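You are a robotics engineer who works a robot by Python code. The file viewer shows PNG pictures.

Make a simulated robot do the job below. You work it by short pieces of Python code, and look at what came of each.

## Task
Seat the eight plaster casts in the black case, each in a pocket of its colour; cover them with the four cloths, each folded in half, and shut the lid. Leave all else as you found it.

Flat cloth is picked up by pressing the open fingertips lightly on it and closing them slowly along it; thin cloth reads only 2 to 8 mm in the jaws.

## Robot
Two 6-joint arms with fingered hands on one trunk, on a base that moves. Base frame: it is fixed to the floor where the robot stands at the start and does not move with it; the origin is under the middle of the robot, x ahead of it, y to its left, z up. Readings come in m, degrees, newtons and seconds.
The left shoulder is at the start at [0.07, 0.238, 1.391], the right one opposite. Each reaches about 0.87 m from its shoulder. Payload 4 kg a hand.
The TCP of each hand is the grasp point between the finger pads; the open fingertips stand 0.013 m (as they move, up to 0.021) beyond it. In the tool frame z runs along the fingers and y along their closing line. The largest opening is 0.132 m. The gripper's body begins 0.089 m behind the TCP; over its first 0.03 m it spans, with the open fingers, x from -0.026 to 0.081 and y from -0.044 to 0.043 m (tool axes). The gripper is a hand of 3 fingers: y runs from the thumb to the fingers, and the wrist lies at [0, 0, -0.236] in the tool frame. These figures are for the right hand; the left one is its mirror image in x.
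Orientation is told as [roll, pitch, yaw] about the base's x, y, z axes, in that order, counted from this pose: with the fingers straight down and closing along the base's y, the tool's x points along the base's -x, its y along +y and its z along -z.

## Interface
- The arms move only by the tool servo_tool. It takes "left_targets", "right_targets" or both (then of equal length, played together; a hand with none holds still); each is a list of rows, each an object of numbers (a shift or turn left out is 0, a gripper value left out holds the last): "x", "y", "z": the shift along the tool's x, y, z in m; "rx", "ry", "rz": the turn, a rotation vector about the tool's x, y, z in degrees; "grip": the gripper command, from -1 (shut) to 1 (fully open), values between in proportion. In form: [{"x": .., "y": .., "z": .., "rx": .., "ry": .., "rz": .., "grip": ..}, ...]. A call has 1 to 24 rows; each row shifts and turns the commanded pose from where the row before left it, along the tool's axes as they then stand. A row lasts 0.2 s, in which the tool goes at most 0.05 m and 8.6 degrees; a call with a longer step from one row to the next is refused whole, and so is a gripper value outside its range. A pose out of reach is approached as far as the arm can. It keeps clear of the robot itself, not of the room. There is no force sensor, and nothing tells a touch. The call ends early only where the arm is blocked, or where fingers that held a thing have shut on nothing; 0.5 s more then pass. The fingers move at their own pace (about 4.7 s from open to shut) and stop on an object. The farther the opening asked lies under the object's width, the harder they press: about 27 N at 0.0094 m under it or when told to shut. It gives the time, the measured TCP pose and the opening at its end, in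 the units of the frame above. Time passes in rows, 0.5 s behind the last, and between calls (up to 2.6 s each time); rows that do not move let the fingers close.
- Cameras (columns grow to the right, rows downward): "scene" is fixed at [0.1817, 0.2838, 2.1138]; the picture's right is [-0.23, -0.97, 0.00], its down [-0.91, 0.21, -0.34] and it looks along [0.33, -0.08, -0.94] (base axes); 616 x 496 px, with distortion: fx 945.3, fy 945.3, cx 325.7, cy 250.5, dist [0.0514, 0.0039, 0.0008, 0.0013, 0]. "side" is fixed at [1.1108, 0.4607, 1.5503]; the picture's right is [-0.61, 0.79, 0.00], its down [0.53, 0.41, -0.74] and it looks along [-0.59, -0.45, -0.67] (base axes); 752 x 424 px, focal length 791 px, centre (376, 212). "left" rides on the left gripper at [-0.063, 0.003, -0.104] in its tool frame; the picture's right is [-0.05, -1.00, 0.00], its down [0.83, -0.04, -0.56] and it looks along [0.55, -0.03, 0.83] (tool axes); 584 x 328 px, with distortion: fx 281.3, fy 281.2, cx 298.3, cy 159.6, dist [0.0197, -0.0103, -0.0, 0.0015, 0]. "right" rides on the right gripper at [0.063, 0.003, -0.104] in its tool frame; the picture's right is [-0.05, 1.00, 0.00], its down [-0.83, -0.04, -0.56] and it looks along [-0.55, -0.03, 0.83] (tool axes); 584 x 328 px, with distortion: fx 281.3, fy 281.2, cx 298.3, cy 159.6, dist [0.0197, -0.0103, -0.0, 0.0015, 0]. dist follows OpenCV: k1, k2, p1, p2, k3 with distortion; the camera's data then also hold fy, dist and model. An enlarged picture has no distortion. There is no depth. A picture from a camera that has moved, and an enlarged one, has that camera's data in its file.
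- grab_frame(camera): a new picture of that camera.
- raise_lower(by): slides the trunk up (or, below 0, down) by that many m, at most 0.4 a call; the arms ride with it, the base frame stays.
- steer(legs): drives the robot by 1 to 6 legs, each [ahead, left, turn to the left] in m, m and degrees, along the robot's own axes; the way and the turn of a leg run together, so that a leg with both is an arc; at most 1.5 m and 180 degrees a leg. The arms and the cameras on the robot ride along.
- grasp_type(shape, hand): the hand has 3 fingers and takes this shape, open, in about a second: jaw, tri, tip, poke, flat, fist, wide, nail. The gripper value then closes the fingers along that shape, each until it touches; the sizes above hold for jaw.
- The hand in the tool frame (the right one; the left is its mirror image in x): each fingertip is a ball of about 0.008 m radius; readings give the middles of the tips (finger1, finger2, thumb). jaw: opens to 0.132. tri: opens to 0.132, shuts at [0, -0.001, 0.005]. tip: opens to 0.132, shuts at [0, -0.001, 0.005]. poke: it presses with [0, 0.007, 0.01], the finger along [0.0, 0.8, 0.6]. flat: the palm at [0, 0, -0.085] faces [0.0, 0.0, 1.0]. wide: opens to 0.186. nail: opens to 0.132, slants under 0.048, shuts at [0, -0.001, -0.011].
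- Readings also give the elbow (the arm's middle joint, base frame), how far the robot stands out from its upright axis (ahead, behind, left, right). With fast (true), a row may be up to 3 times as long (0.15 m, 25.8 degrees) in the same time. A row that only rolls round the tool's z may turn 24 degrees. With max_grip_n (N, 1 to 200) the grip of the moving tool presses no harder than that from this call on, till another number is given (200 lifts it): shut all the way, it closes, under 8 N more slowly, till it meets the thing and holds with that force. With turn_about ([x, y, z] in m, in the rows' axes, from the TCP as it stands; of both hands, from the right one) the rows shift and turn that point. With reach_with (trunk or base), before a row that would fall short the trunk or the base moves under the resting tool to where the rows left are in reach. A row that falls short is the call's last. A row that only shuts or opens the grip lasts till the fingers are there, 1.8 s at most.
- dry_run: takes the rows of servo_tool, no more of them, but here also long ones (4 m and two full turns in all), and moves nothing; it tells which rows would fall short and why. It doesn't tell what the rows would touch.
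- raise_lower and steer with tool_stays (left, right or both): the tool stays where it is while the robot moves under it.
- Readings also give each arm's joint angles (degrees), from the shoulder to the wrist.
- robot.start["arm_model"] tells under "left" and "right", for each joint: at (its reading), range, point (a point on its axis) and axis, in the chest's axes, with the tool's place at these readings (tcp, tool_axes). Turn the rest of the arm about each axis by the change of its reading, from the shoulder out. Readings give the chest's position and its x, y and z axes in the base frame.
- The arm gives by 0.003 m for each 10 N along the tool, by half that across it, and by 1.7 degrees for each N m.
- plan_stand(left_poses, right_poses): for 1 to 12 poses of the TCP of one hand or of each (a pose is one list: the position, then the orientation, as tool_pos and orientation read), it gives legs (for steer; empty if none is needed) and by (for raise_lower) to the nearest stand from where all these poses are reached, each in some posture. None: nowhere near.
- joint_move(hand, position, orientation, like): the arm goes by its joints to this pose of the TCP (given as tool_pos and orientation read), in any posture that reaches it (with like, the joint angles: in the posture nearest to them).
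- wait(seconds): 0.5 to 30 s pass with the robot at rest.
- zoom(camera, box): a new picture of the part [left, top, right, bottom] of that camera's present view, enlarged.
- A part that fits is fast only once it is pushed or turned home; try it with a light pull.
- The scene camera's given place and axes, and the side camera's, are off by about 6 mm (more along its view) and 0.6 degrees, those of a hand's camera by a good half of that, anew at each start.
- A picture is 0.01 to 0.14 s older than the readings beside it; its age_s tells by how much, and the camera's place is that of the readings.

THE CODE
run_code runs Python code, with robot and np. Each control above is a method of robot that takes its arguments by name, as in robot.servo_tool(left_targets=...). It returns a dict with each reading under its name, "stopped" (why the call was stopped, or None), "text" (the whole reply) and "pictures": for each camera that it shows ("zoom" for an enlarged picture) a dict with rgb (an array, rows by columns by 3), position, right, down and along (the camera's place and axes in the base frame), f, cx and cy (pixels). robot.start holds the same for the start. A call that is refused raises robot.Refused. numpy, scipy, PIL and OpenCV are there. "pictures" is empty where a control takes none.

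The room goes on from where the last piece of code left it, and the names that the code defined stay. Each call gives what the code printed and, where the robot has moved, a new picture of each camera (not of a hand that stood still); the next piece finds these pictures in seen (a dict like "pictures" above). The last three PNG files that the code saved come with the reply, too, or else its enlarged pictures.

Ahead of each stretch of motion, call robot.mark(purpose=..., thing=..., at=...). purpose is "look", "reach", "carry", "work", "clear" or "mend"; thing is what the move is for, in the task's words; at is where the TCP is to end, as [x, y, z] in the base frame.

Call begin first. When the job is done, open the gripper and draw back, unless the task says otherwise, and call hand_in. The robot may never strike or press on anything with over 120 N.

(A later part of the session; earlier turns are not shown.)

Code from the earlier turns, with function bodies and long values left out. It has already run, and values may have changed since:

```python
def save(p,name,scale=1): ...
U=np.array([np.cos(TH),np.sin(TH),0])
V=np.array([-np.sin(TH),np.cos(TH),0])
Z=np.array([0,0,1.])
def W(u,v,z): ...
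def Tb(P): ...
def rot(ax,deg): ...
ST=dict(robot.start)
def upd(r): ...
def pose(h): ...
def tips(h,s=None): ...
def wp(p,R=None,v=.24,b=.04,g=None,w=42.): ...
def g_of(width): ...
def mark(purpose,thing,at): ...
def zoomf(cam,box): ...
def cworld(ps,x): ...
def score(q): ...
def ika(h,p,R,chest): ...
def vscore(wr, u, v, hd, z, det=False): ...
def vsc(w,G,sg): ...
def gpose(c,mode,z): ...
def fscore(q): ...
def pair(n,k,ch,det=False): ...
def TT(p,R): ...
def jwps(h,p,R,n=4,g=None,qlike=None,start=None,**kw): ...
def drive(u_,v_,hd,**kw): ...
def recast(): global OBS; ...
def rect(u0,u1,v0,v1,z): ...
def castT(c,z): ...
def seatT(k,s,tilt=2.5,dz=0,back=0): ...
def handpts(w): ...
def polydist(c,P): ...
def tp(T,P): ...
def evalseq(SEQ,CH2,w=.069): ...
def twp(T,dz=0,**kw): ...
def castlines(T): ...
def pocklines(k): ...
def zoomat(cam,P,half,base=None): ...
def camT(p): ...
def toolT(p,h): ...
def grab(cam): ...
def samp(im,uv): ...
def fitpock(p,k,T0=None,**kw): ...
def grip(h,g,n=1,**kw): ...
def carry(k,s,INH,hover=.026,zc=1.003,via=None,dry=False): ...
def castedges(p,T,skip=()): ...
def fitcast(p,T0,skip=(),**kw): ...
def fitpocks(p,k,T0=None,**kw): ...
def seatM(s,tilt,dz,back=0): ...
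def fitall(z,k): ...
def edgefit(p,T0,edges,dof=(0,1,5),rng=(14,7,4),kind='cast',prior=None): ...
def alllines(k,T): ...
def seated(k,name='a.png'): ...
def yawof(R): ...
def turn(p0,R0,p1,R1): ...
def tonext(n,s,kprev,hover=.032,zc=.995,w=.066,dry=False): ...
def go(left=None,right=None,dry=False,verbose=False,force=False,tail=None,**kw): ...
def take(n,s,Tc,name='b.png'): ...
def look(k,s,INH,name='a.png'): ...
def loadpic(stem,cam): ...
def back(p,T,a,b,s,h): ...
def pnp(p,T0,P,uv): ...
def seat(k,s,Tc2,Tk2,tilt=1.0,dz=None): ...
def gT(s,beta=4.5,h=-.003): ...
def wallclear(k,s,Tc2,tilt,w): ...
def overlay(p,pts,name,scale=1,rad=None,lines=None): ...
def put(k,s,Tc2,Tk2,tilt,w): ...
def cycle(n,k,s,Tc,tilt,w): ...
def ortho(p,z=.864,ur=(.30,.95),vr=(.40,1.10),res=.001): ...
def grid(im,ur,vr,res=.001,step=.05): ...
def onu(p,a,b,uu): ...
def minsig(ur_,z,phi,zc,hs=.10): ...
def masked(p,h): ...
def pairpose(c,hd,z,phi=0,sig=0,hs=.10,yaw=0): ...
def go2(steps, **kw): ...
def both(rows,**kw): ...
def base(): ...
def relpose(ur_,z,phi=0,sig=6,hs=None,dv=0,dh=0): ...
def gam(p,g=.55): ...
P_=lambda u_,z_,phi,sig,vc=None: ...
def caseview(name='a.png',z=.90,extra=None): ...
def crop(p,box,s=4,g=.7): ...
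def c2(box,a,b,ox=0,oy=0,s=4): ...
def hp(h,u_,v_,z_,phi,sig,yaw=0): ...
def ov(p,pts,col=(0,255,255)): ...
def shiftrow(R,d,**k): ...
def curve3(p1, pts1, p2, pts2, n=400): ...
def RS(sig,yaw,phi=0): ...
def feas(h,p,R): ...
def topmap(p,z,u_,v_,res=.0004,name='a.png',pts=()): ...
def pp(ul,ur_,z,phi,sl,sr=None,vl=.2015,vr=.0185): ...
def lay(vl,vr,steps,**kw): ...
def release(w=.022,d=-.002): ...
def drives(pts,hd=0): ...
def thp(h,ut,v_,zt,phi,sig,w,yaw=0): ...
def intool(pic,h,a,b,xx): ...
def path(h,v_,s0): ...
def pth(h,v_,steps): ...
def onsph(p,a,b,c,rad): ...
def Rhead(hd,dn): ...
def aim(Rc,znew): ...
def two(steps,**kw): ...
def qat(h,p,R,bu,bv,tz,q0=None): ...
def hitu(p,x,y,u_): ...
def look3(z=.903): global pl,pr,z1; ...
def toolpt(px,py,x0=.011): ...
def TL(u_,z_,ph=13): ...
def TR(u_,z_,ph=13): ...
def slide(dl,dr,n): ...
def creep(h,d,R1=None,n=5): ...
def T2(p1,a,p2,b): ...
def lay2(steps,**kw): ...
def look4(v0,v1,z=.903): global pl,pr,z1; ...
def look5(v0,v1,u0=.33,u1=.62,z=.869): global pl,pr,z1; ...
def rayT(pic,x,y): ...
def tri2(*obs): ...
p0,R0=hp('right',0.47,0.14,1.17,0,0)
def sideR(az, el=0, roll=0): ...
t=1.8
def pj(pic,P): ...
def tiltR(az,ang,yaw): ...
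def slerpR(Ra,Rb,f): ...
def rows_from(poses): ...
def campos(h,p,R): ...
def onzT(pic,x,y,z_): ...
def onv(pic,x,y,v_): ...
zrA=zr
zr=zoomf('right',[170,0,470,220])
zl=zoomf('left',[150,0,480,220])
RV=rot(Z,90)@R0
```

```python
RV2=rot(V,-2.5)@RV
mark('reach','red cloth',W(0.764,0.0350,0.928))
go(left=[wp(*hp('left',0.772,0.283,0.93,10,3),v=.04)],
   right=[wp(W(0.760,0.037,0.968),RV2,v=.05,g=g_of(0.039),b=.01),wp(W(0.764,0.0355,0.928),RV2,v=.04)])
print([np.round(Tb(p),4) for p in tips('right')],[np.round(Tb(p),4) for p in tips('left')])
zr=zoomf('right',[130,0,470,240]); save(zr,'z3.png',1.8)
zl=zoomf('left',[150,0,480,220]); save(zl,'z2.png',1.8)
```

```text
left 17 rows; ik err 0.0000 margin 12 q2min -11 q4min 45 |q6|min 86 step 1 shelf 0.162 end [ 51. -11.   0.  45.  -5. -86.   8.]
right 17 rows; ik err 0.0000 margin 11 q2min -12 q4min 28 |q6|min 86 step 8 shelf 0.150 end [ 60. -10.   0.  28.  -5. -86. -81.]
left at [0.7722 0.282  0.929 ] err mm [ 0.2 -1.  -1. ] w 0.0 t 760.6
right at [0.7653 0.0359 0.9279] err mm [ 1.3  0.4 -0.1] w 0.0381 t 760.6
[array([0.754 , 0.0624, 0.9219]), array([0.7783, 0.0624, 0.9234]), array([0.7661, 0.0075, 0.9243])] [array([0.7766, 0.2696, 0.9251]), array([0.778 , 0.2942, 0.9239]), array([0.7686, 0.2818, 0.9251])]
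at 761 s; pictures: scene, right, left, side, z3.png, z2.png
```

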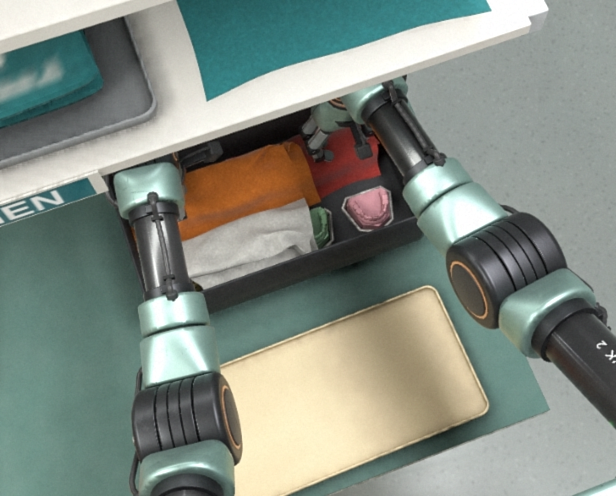

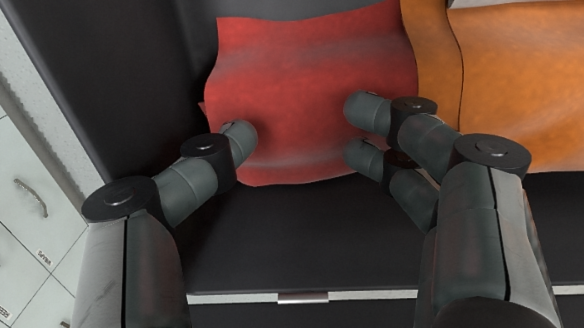

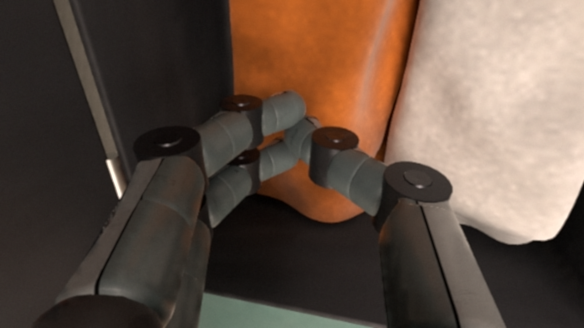

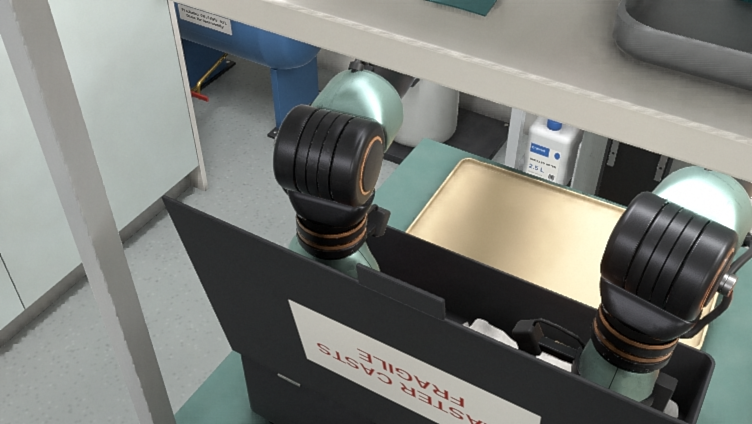

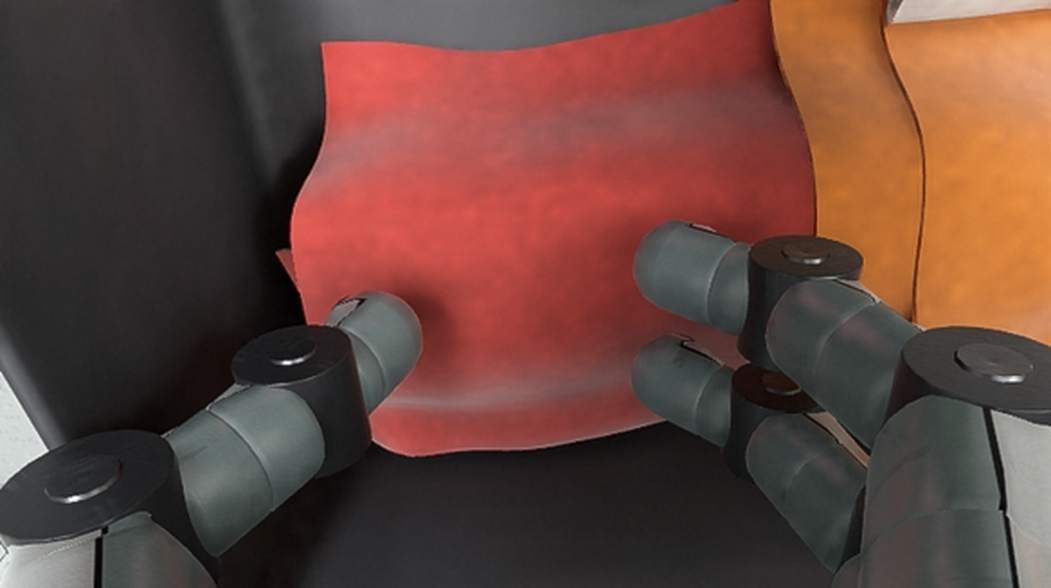

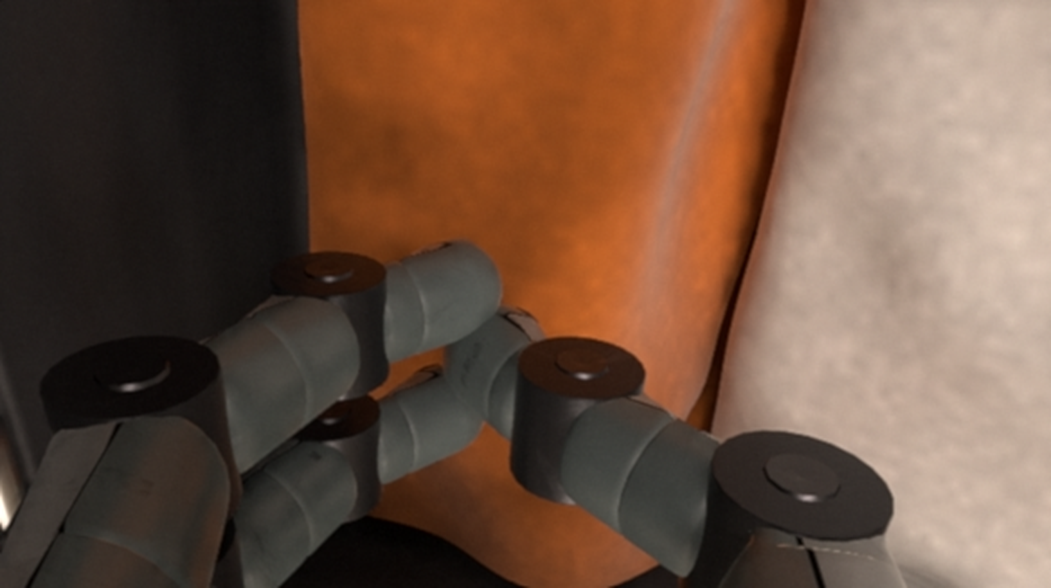

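```python
pl_,Rl_=pose('left'); pr_,Rr_=pose('right')
mark('reach','red cloth',pr_-0.012*Z)
r=robot.servo_tool(left_targets=[shiftrow(Rl_,-0.003*Z)]*4,right_targets=[shiftrow(Rr_,-0.003*Z-0.0003*U)]*4); upd(r); print(r['stopped'])
print((pose('left')[0]-pl_+0.012*Z)*1000,(pose('right')[0]-pr_+0.012*Z)*1000)
print([np.round(Tb(p),4) for p in tips('right')],[np.round(Tb(p),4) for p in tips('left')])
zr=zoomf('right',[130,0,470,240]); save(zr,'z3.png',1.8)
zl=zoomf('left',[150,0,480,220]); save(zl,'z2.png',1.8)
```

```text
None
[0.3 1.1 0.7] [-2.4  0.5 -1.3]
[array([0.7517, 0.0632, 0.9085]), array([0.7759, 0.0632, 0.91  ]), array([0.7638, 0.0082, 0.9111])] [array([0.7754, 0.2711, 0.9149]), array([0.7773, 0.2942, 0.9148]), array([0.772 , 0.2827, 0.9163])]
at 763 s; pictures: scene, right, left, side, z3.png, z2.png
```

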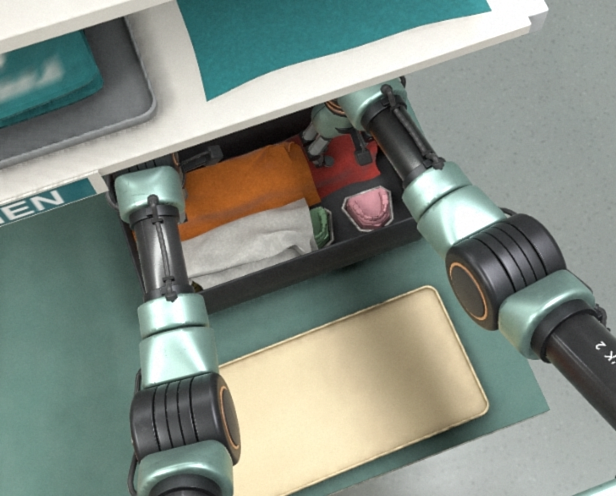

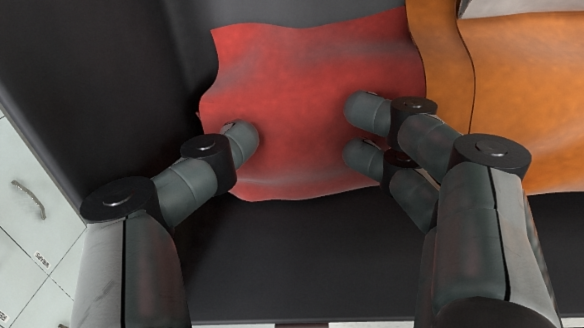

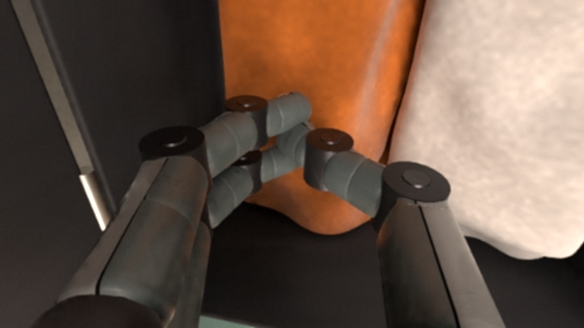

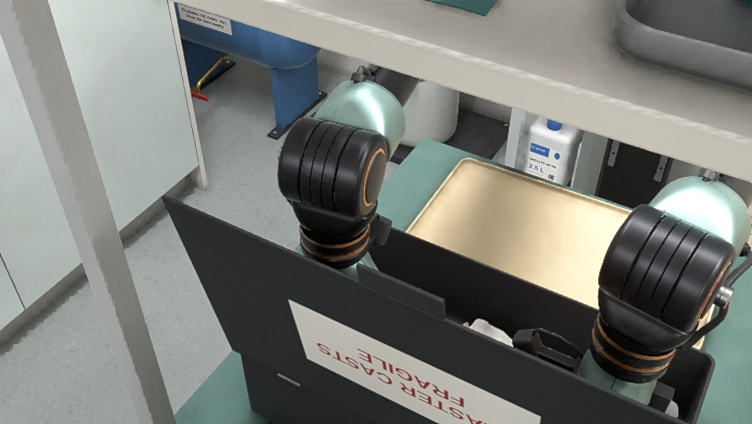

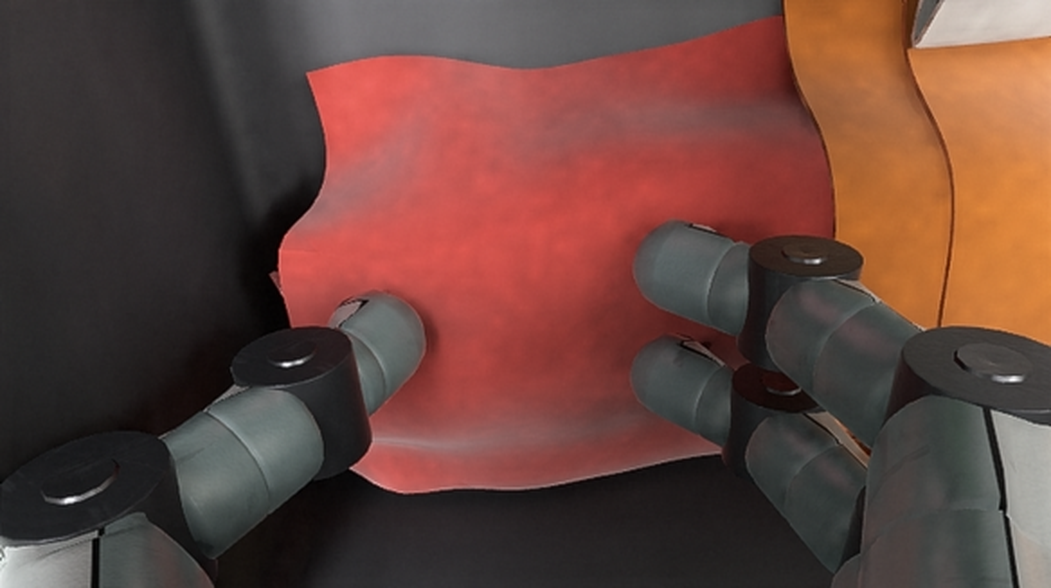

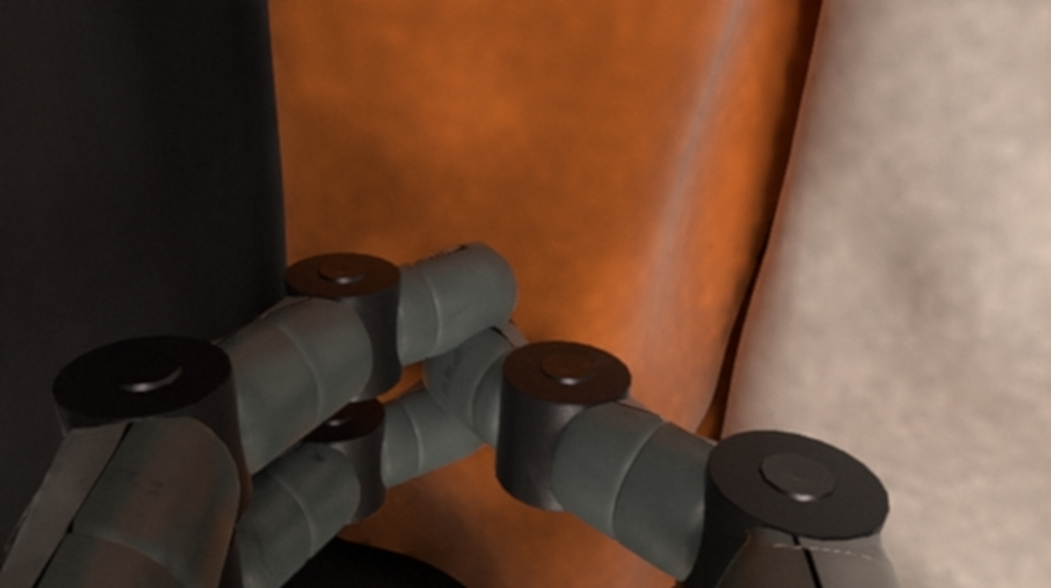

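```python
pr_,Rr_=pose('right')
mark('reach','red cloth',pr_+0.0012*Z)
r=robot.servo_tool(right_targets=[shiftrow(Rr_,0.0012*Z,grip=-1.),dict(grip=-1.),dict(grip=-1.)]); upd(r); print(r['stopped'],ST['right_gripper_width'])
print([np.round(Tb(p),4) for p in tips('right')])
zr=zoomf('right',[130,0,470,240]); save(zr,'z3.png',1.8)
zs=zoomf('scene',[280,90,420,230]); save(zs,'z1.png',1.5)
```

```text
None 0.0152
[array([0.7505, 0.0518, 0.9114]), array([0.7749, 0.0494, 0.9116]), array([0.7619, 0.0185, 0.9121])]
at 765 s; pictures: scene, right, side, z3.png, z1.png
```

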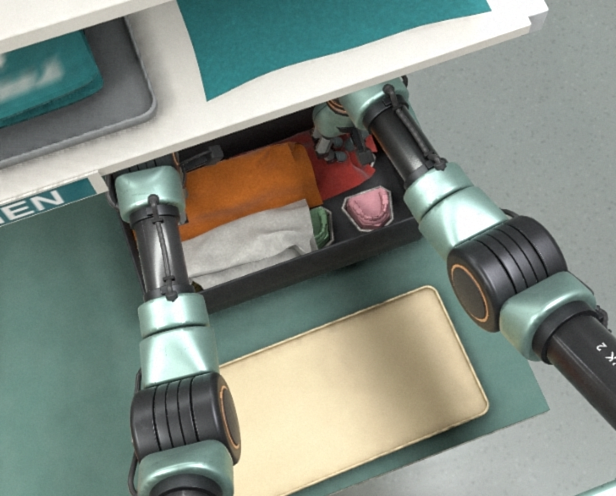

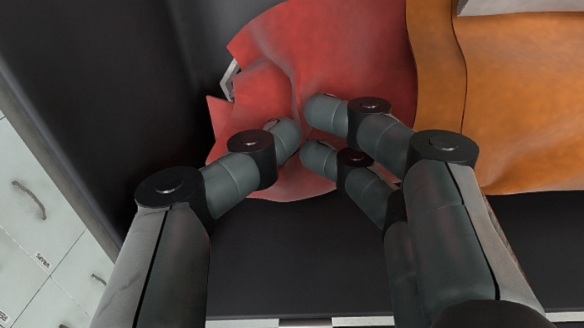

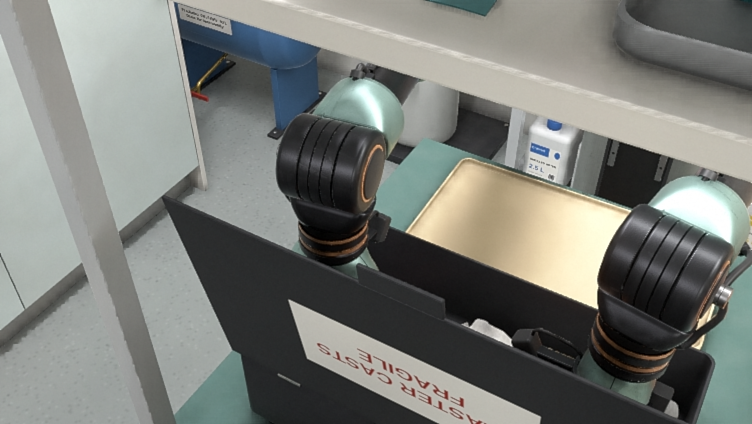

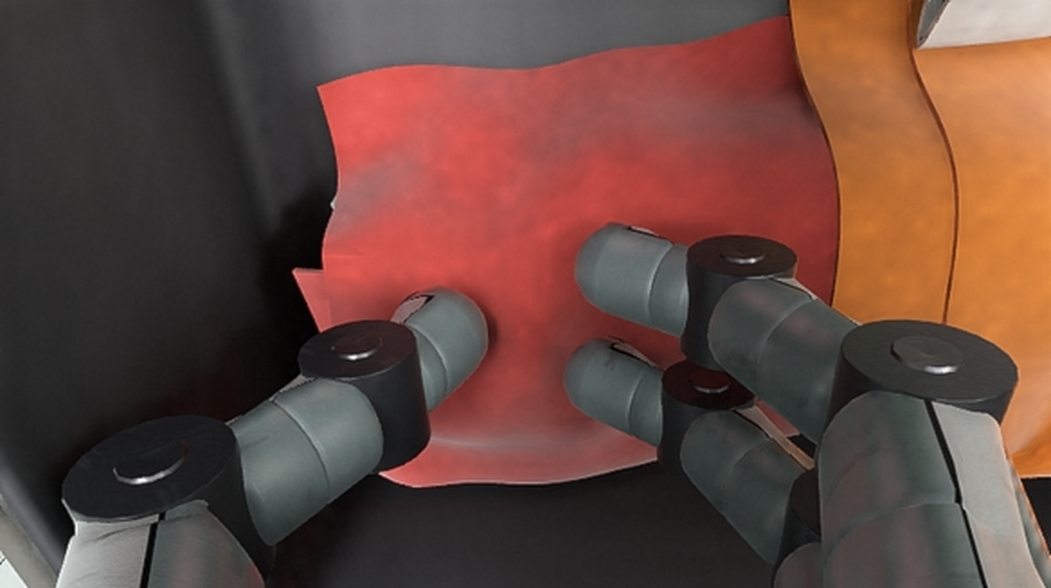

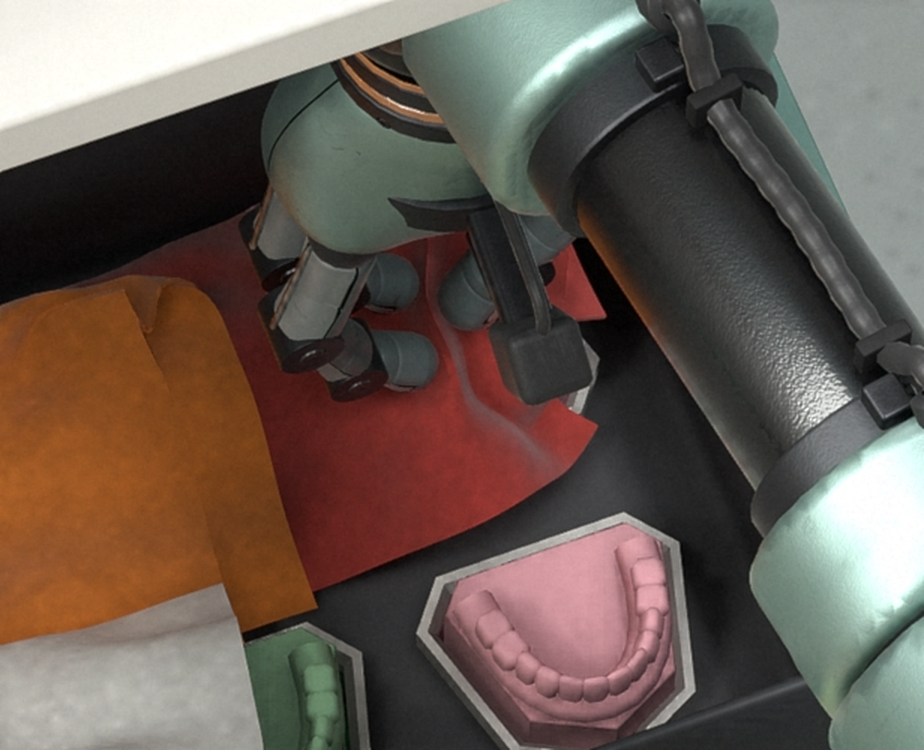

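```python
r=robot.servo_tool(right_targets=[dict(grip=-1.)]*2); upd(r); print(r['stopped'],ST['right_gripper_width'])
print([np.round(Tb(p),4) for p in tips('right')])
zr=zoomf('right',[130,0,470,240]); save(zr,'z3.png',1.8)
zs=zoomf('scene',[280,90,420,230]); save(zs,'z1.png',1.5)
```

```text
None 0.0
[array([0.7503, 0.038 , 0.9127]), array([0.7751, 0.0369, 0.9125]), array([0.7626, 0.0289, 0.9143])]
at 768 s; pictures: scene, side, z3.png, z1.png
```

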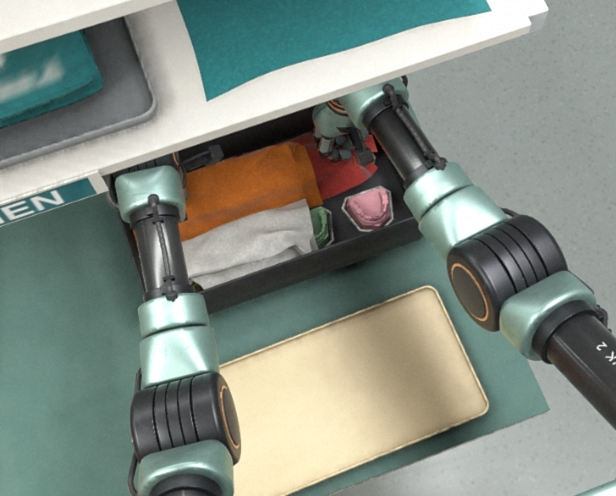

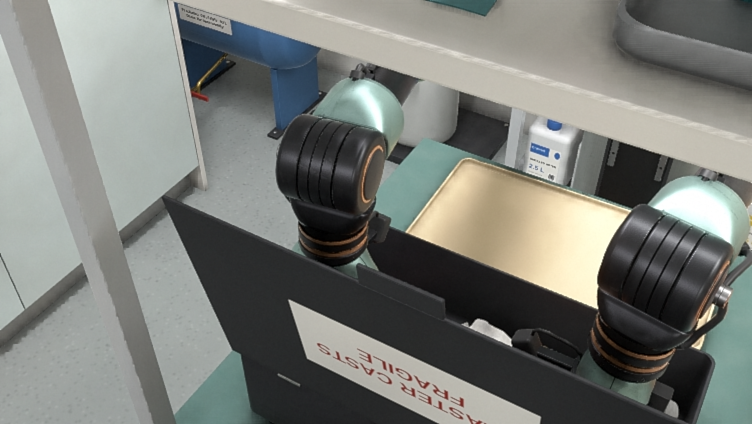

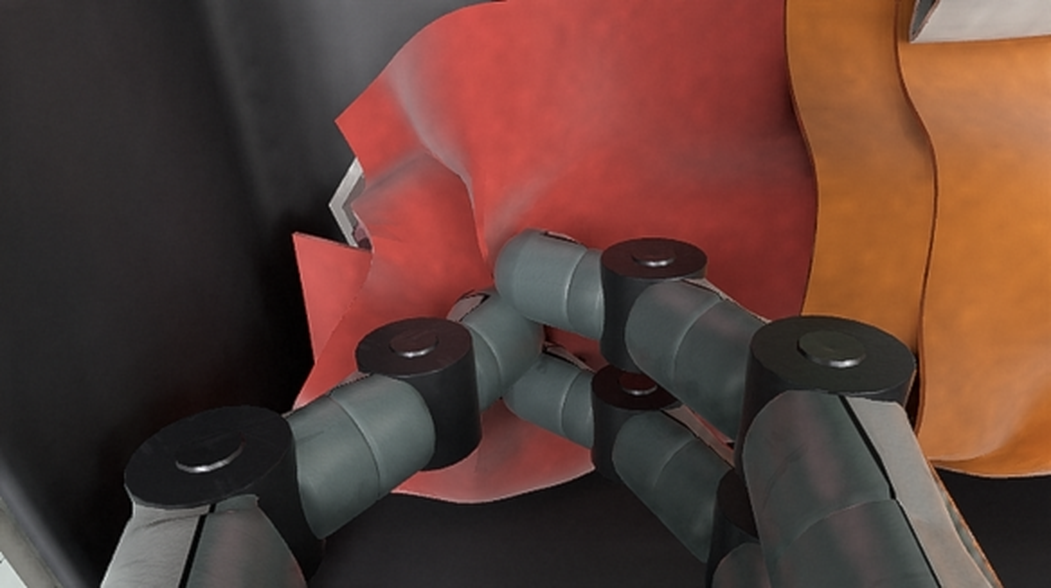

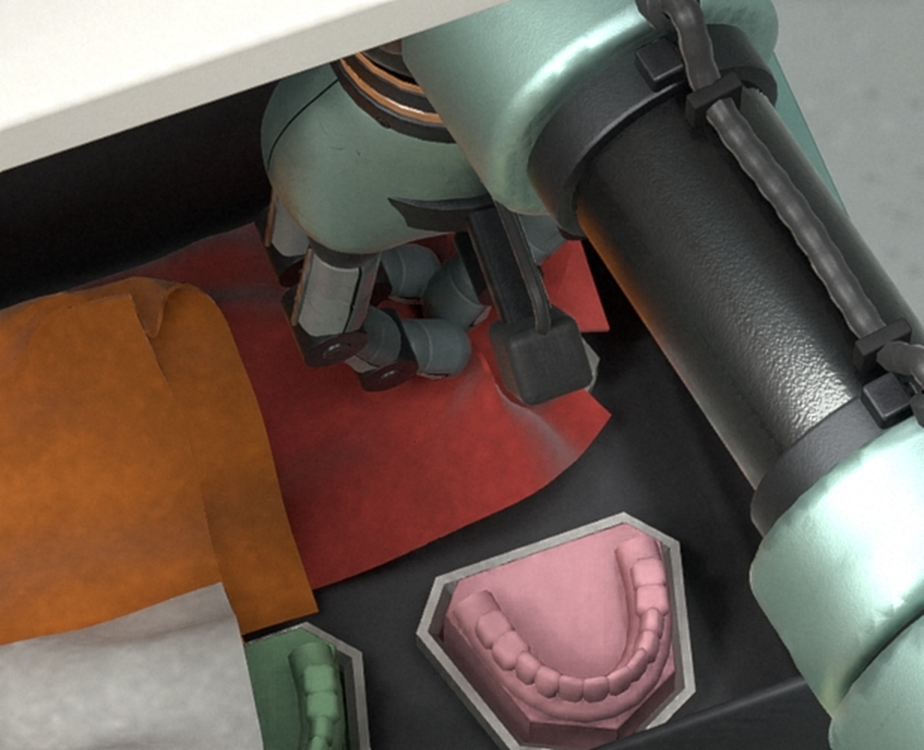

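```python
pr_,Rr_=pose('right')
mark('mend','red cloth',pr_+0.02*Z)
r=robot.servo_tool(right_targets=[shiftrow(Rr_,0.005*Z)]*4); upd(r); print(r['stopped'],ST['right_gripper_width'])
zr=zoomf('right',[130,0,470,240]); save(zr,'z3.png',1.8)
zs=zoomf('scene',[280,90,420,230]); save(zs,'z1.png',1.5)
```

```text
None 0.0
at 770 s; pictures: scene, right, side, z3.png, z1.png
```

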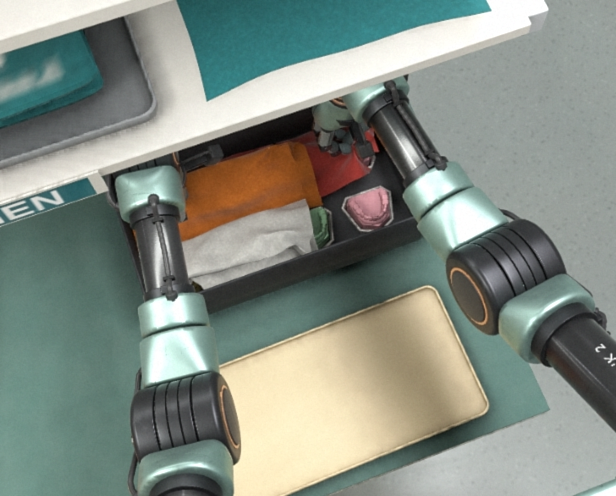

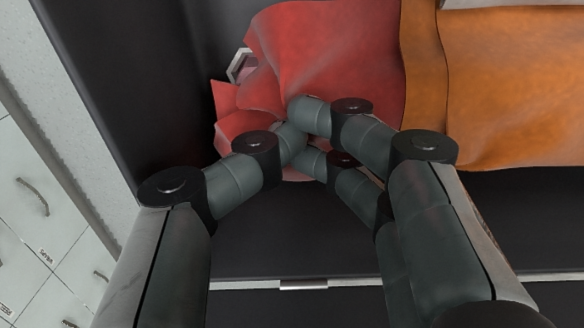

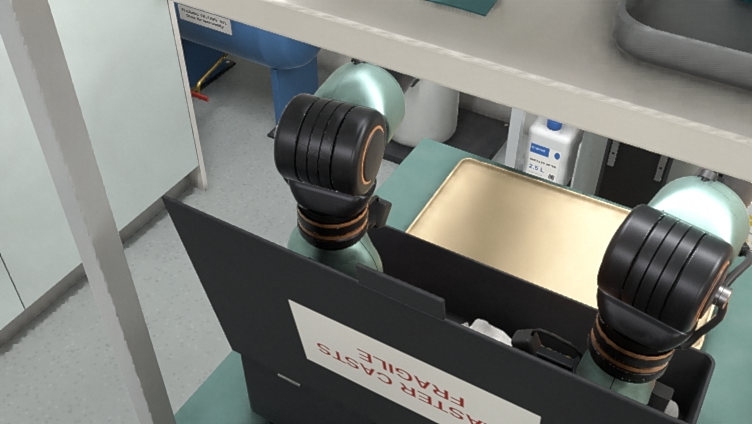

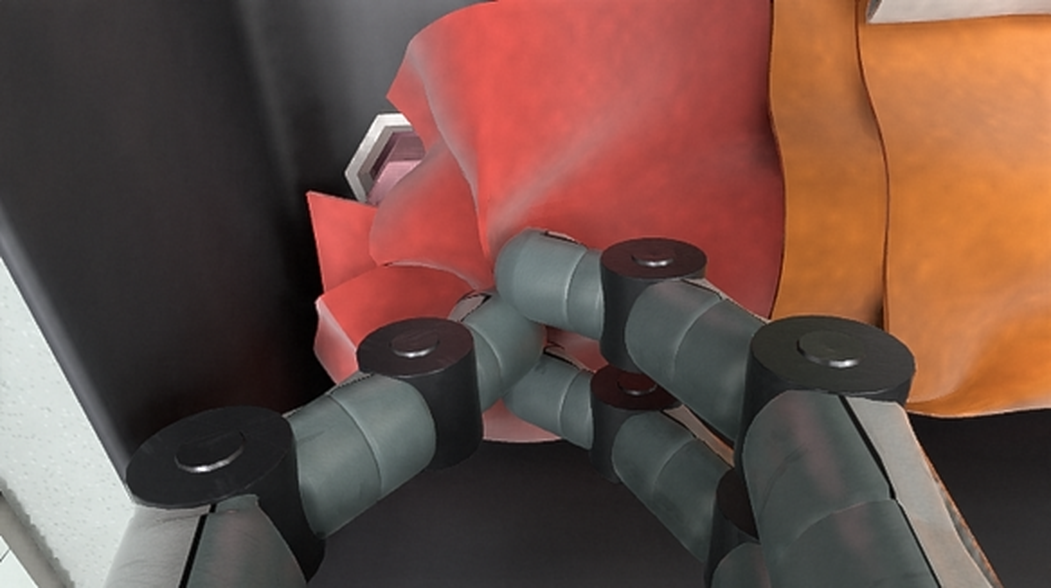

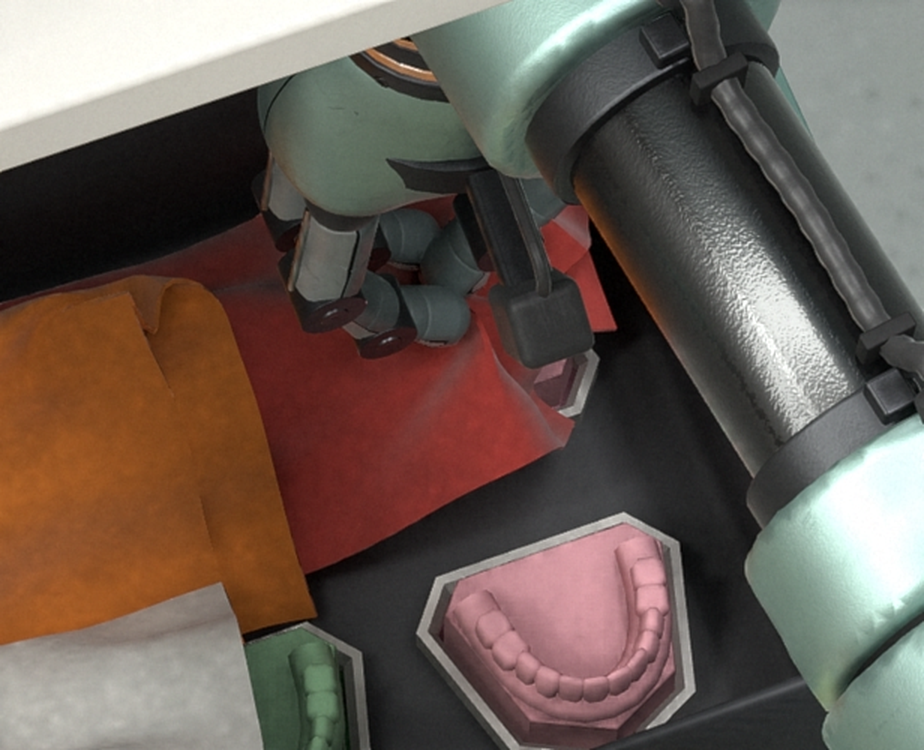

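```python
mark('mend','red cloth',W(0.765,-0.035,0.99))
go(right=[wp(W(0.764,0.024,0.962),RV2,v=.05,b=.01),wp(W(0.764,0.005,0.985),RV2,v=.05,b=.01),wp(W(0.764,-0.035,0.99),RV2,v=.05)])
zr=zoomf('right',[130,0,584,280]); save(zr,'z3.png',1.8)
zs=zoomf('scene',[180,90,440,290]); save(zs,'z1.png',1.6)
```

```text
right 10 rows; ik err 0.0000 margin 13 q2min -10 q4min 34 |q6|min 91 step 2 shelf 0.129 end [  57.   -4.    0.   46.   -2. -101.  -87.]
right at [ 0.7636 -0.0352  0.9894] err mm [-0.4 -0.2 -0.6] w 0.0 t 773.6
at 774 s; pictures: scene, right, side, z3.png, z1.png
```

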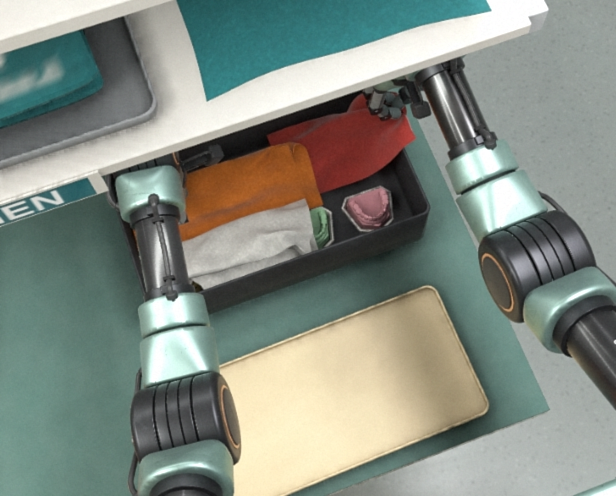

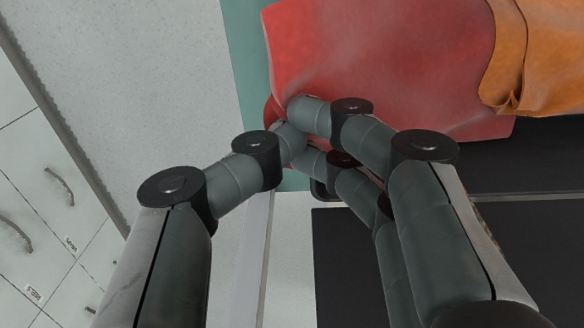

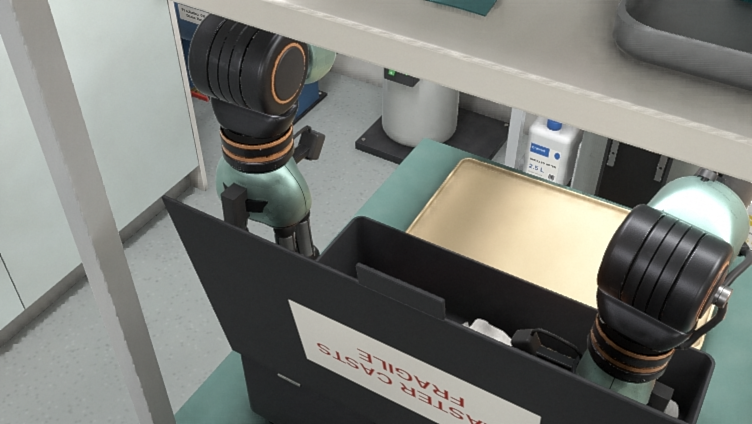

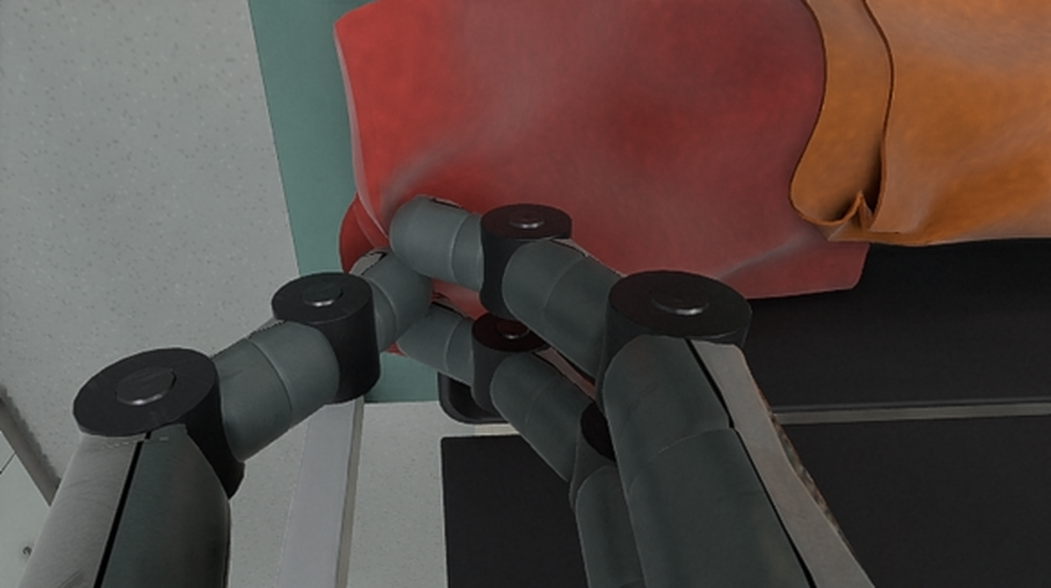

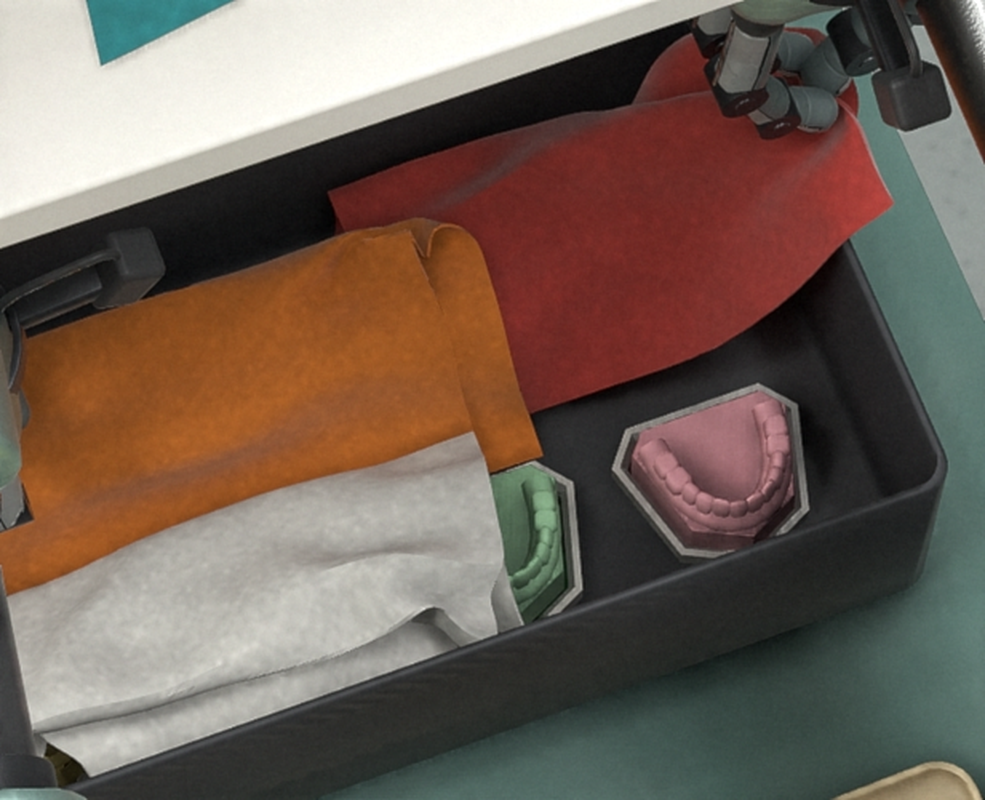

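```python
mark('mend','red cloth',W(0.755,-0.105,0.995))
go(right=[wp(W(0.755,-0.105,0.995),RV2,v=.06)])
zr=zoomf('right',[130,0,584,280]); save(zr,'z3.png',1.8)
zs=zoomf('scene',[230,70,490,270]); save(zs,'z1.png',1.6)
```

```text
right 7 rows; ik err 0.0000 margin 11 q2min -3 q4min 46 |q6|min 101 step 1 shelf 0.124 end [  55.    3.    0.   51.    2. -104.  -92.]
right at [ 0.7551 -0.1053  0.9956] err mm [ 0.1 -0.3  0.6] w 0.0 t 775.6
at 776 s; pictures: scene, right, side, z3.png, z1.png
```

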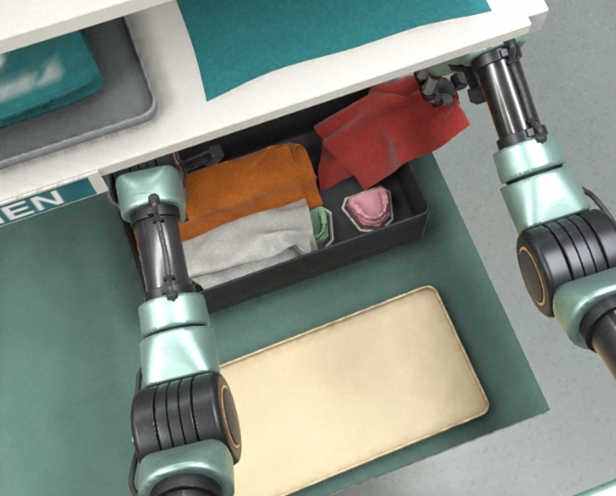

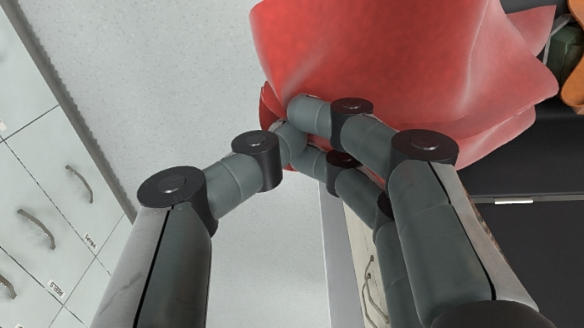

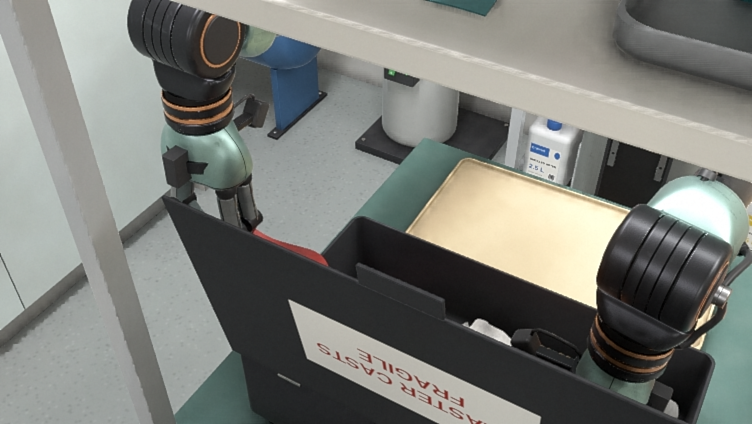

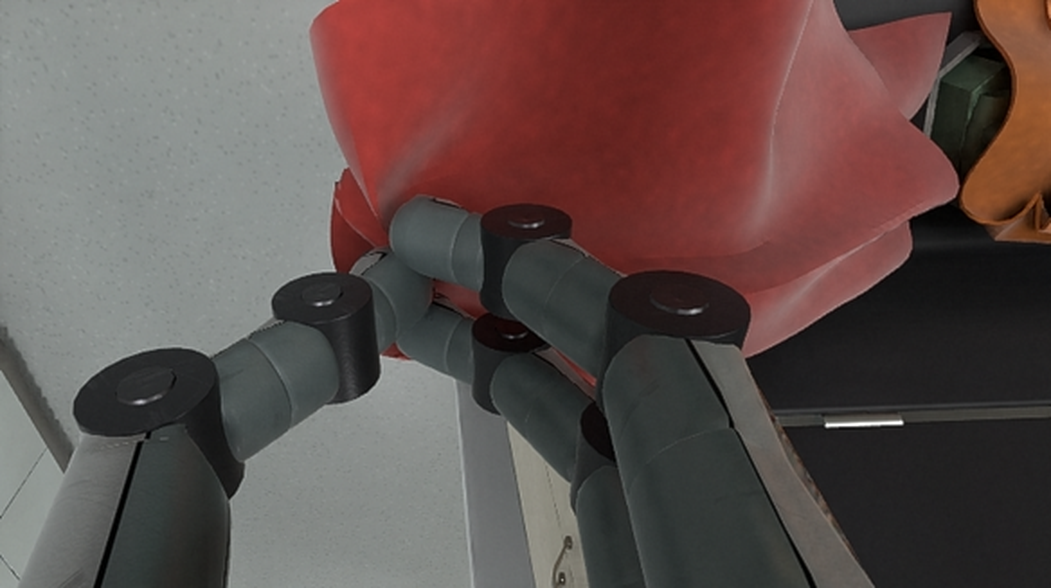

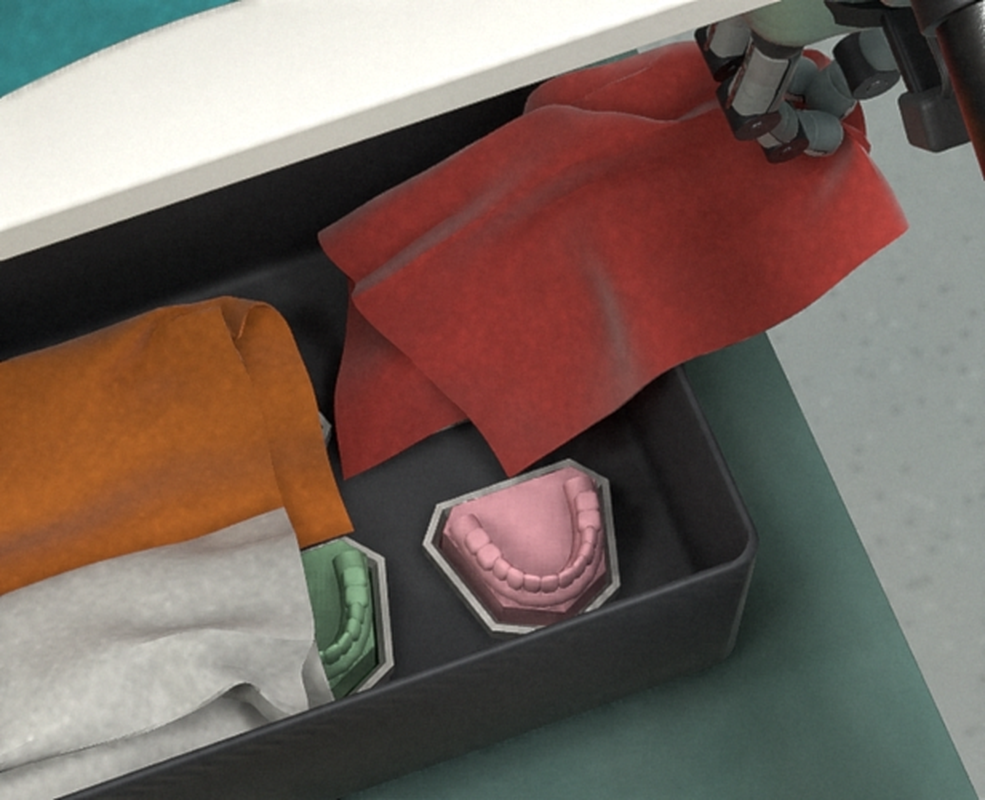

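```python
mark('mend','red cloth',W(0.47,0.0,1.09))
Rt=rot(U,6)@rot(V,-14)@RV
go(left=[wp(*hp('left',0.772,0.283,0.96,10,3),v=.06,b=.02),wp(*hp('left',0.745,0.32,1.04,12,5),v=.12,g=g_of(0.03))],
   right=[wp(W(0.745,-0.07,1.05),rot(V,-8)@RV,v=.09),wp(W(0.725,-0.005,1.085),Rt,v=.09)])
zs=zoomf('scene',[230,70,490,270]); save(zs,'z1.png',1.6)
```

```text
left 9 rows; ik err 0.0000 margin 8 q2min -11 q4min 44 |q6|min 85 step 6 shelf 0.085 end [  47.   -8.    0.   72.   -1. -107.    4.]
right 9 rows; ik err 0.0000 margin -0 q2min -7 q4min 56 |q6|min 106 step 5 shelf 0.042 end [  46.   -7.    0.   83.    0. -115.  -85.]
left at [0.7435 0.3209 1.0398] err mm [-1.5  0.9 -0.2] w 0.0303 t 778.8
right at [ 0.7254 -0.0049  1.0839] err mm [ 0.4  0.1 -1.1] w 0.0 t 778.8
at 779 s; pictures: scene, right, left, side, z1.png
```

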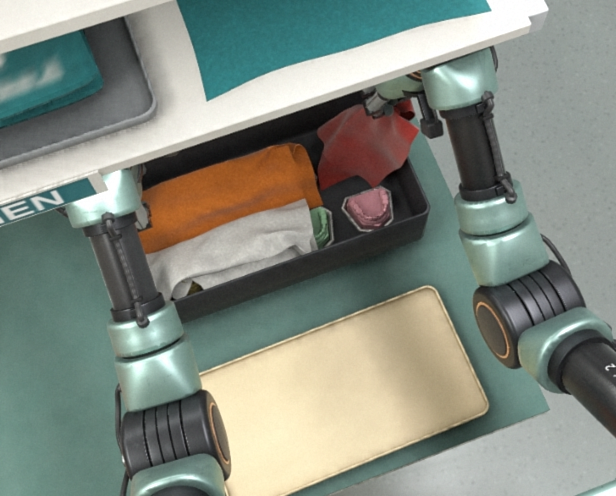

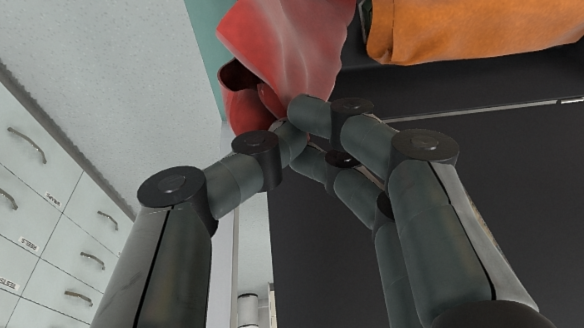

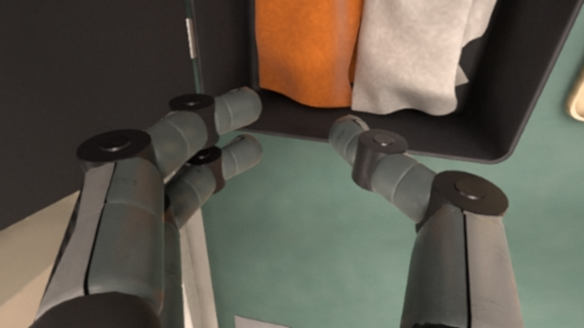

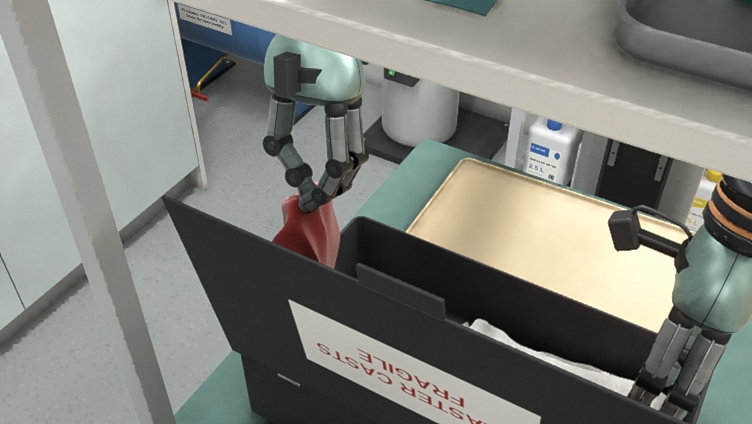

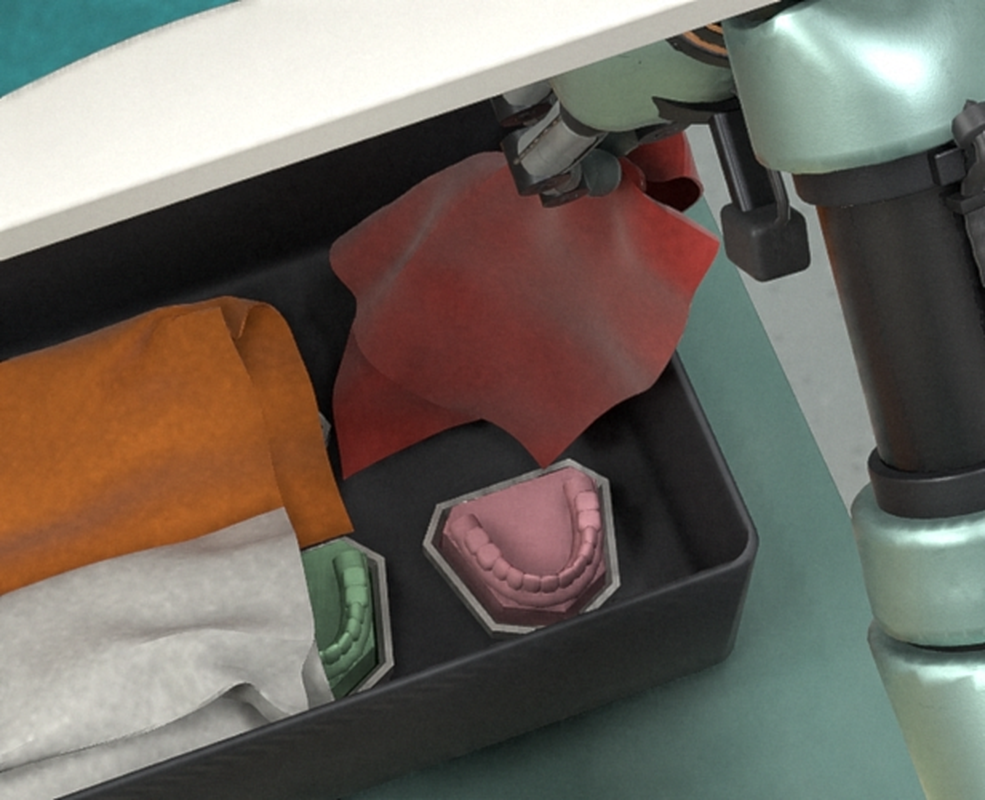

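```python
RWp=[wp(W(0.705,-0.002,1.092),rot(U,6)@rot(V,-33)@RV,v=.09,b=.02),wp(W(0.675,0.005,1.16),rot(U,6)@rot(V,-44)@RV,v=.09)]
go(right=RWp,dry=True)
```

```text
right 8 rows; ik err 0.0000 margin 1 q2min -20 q4min 87 |q6|min 105 step 9 shelf 0.045 end [  28.  -20.    0.  122.  -15. -105.  -95.]
right hand would fall short: row 5, 6, 7, 8 (row 5: the arm would meet the robot's body; short by 0.007 m and 1.0 degrees; no clear posture reaches the last pose from here; it does with the base 0.071 m ahead and 0.071 to the left; it does with the tool turned by [11.0, 0.0, 10.0] degrees about the base axes; with reach_with the robot looks for a place from which the rows are in reach)
right fingertips at the last pose, as now bent (base frame): [[0.662, 0.093, 1.15], [0.68, 0.091, 1.166], [0.671, 0.084, 1.158]]
at 779 s; pictures: scene, side
```

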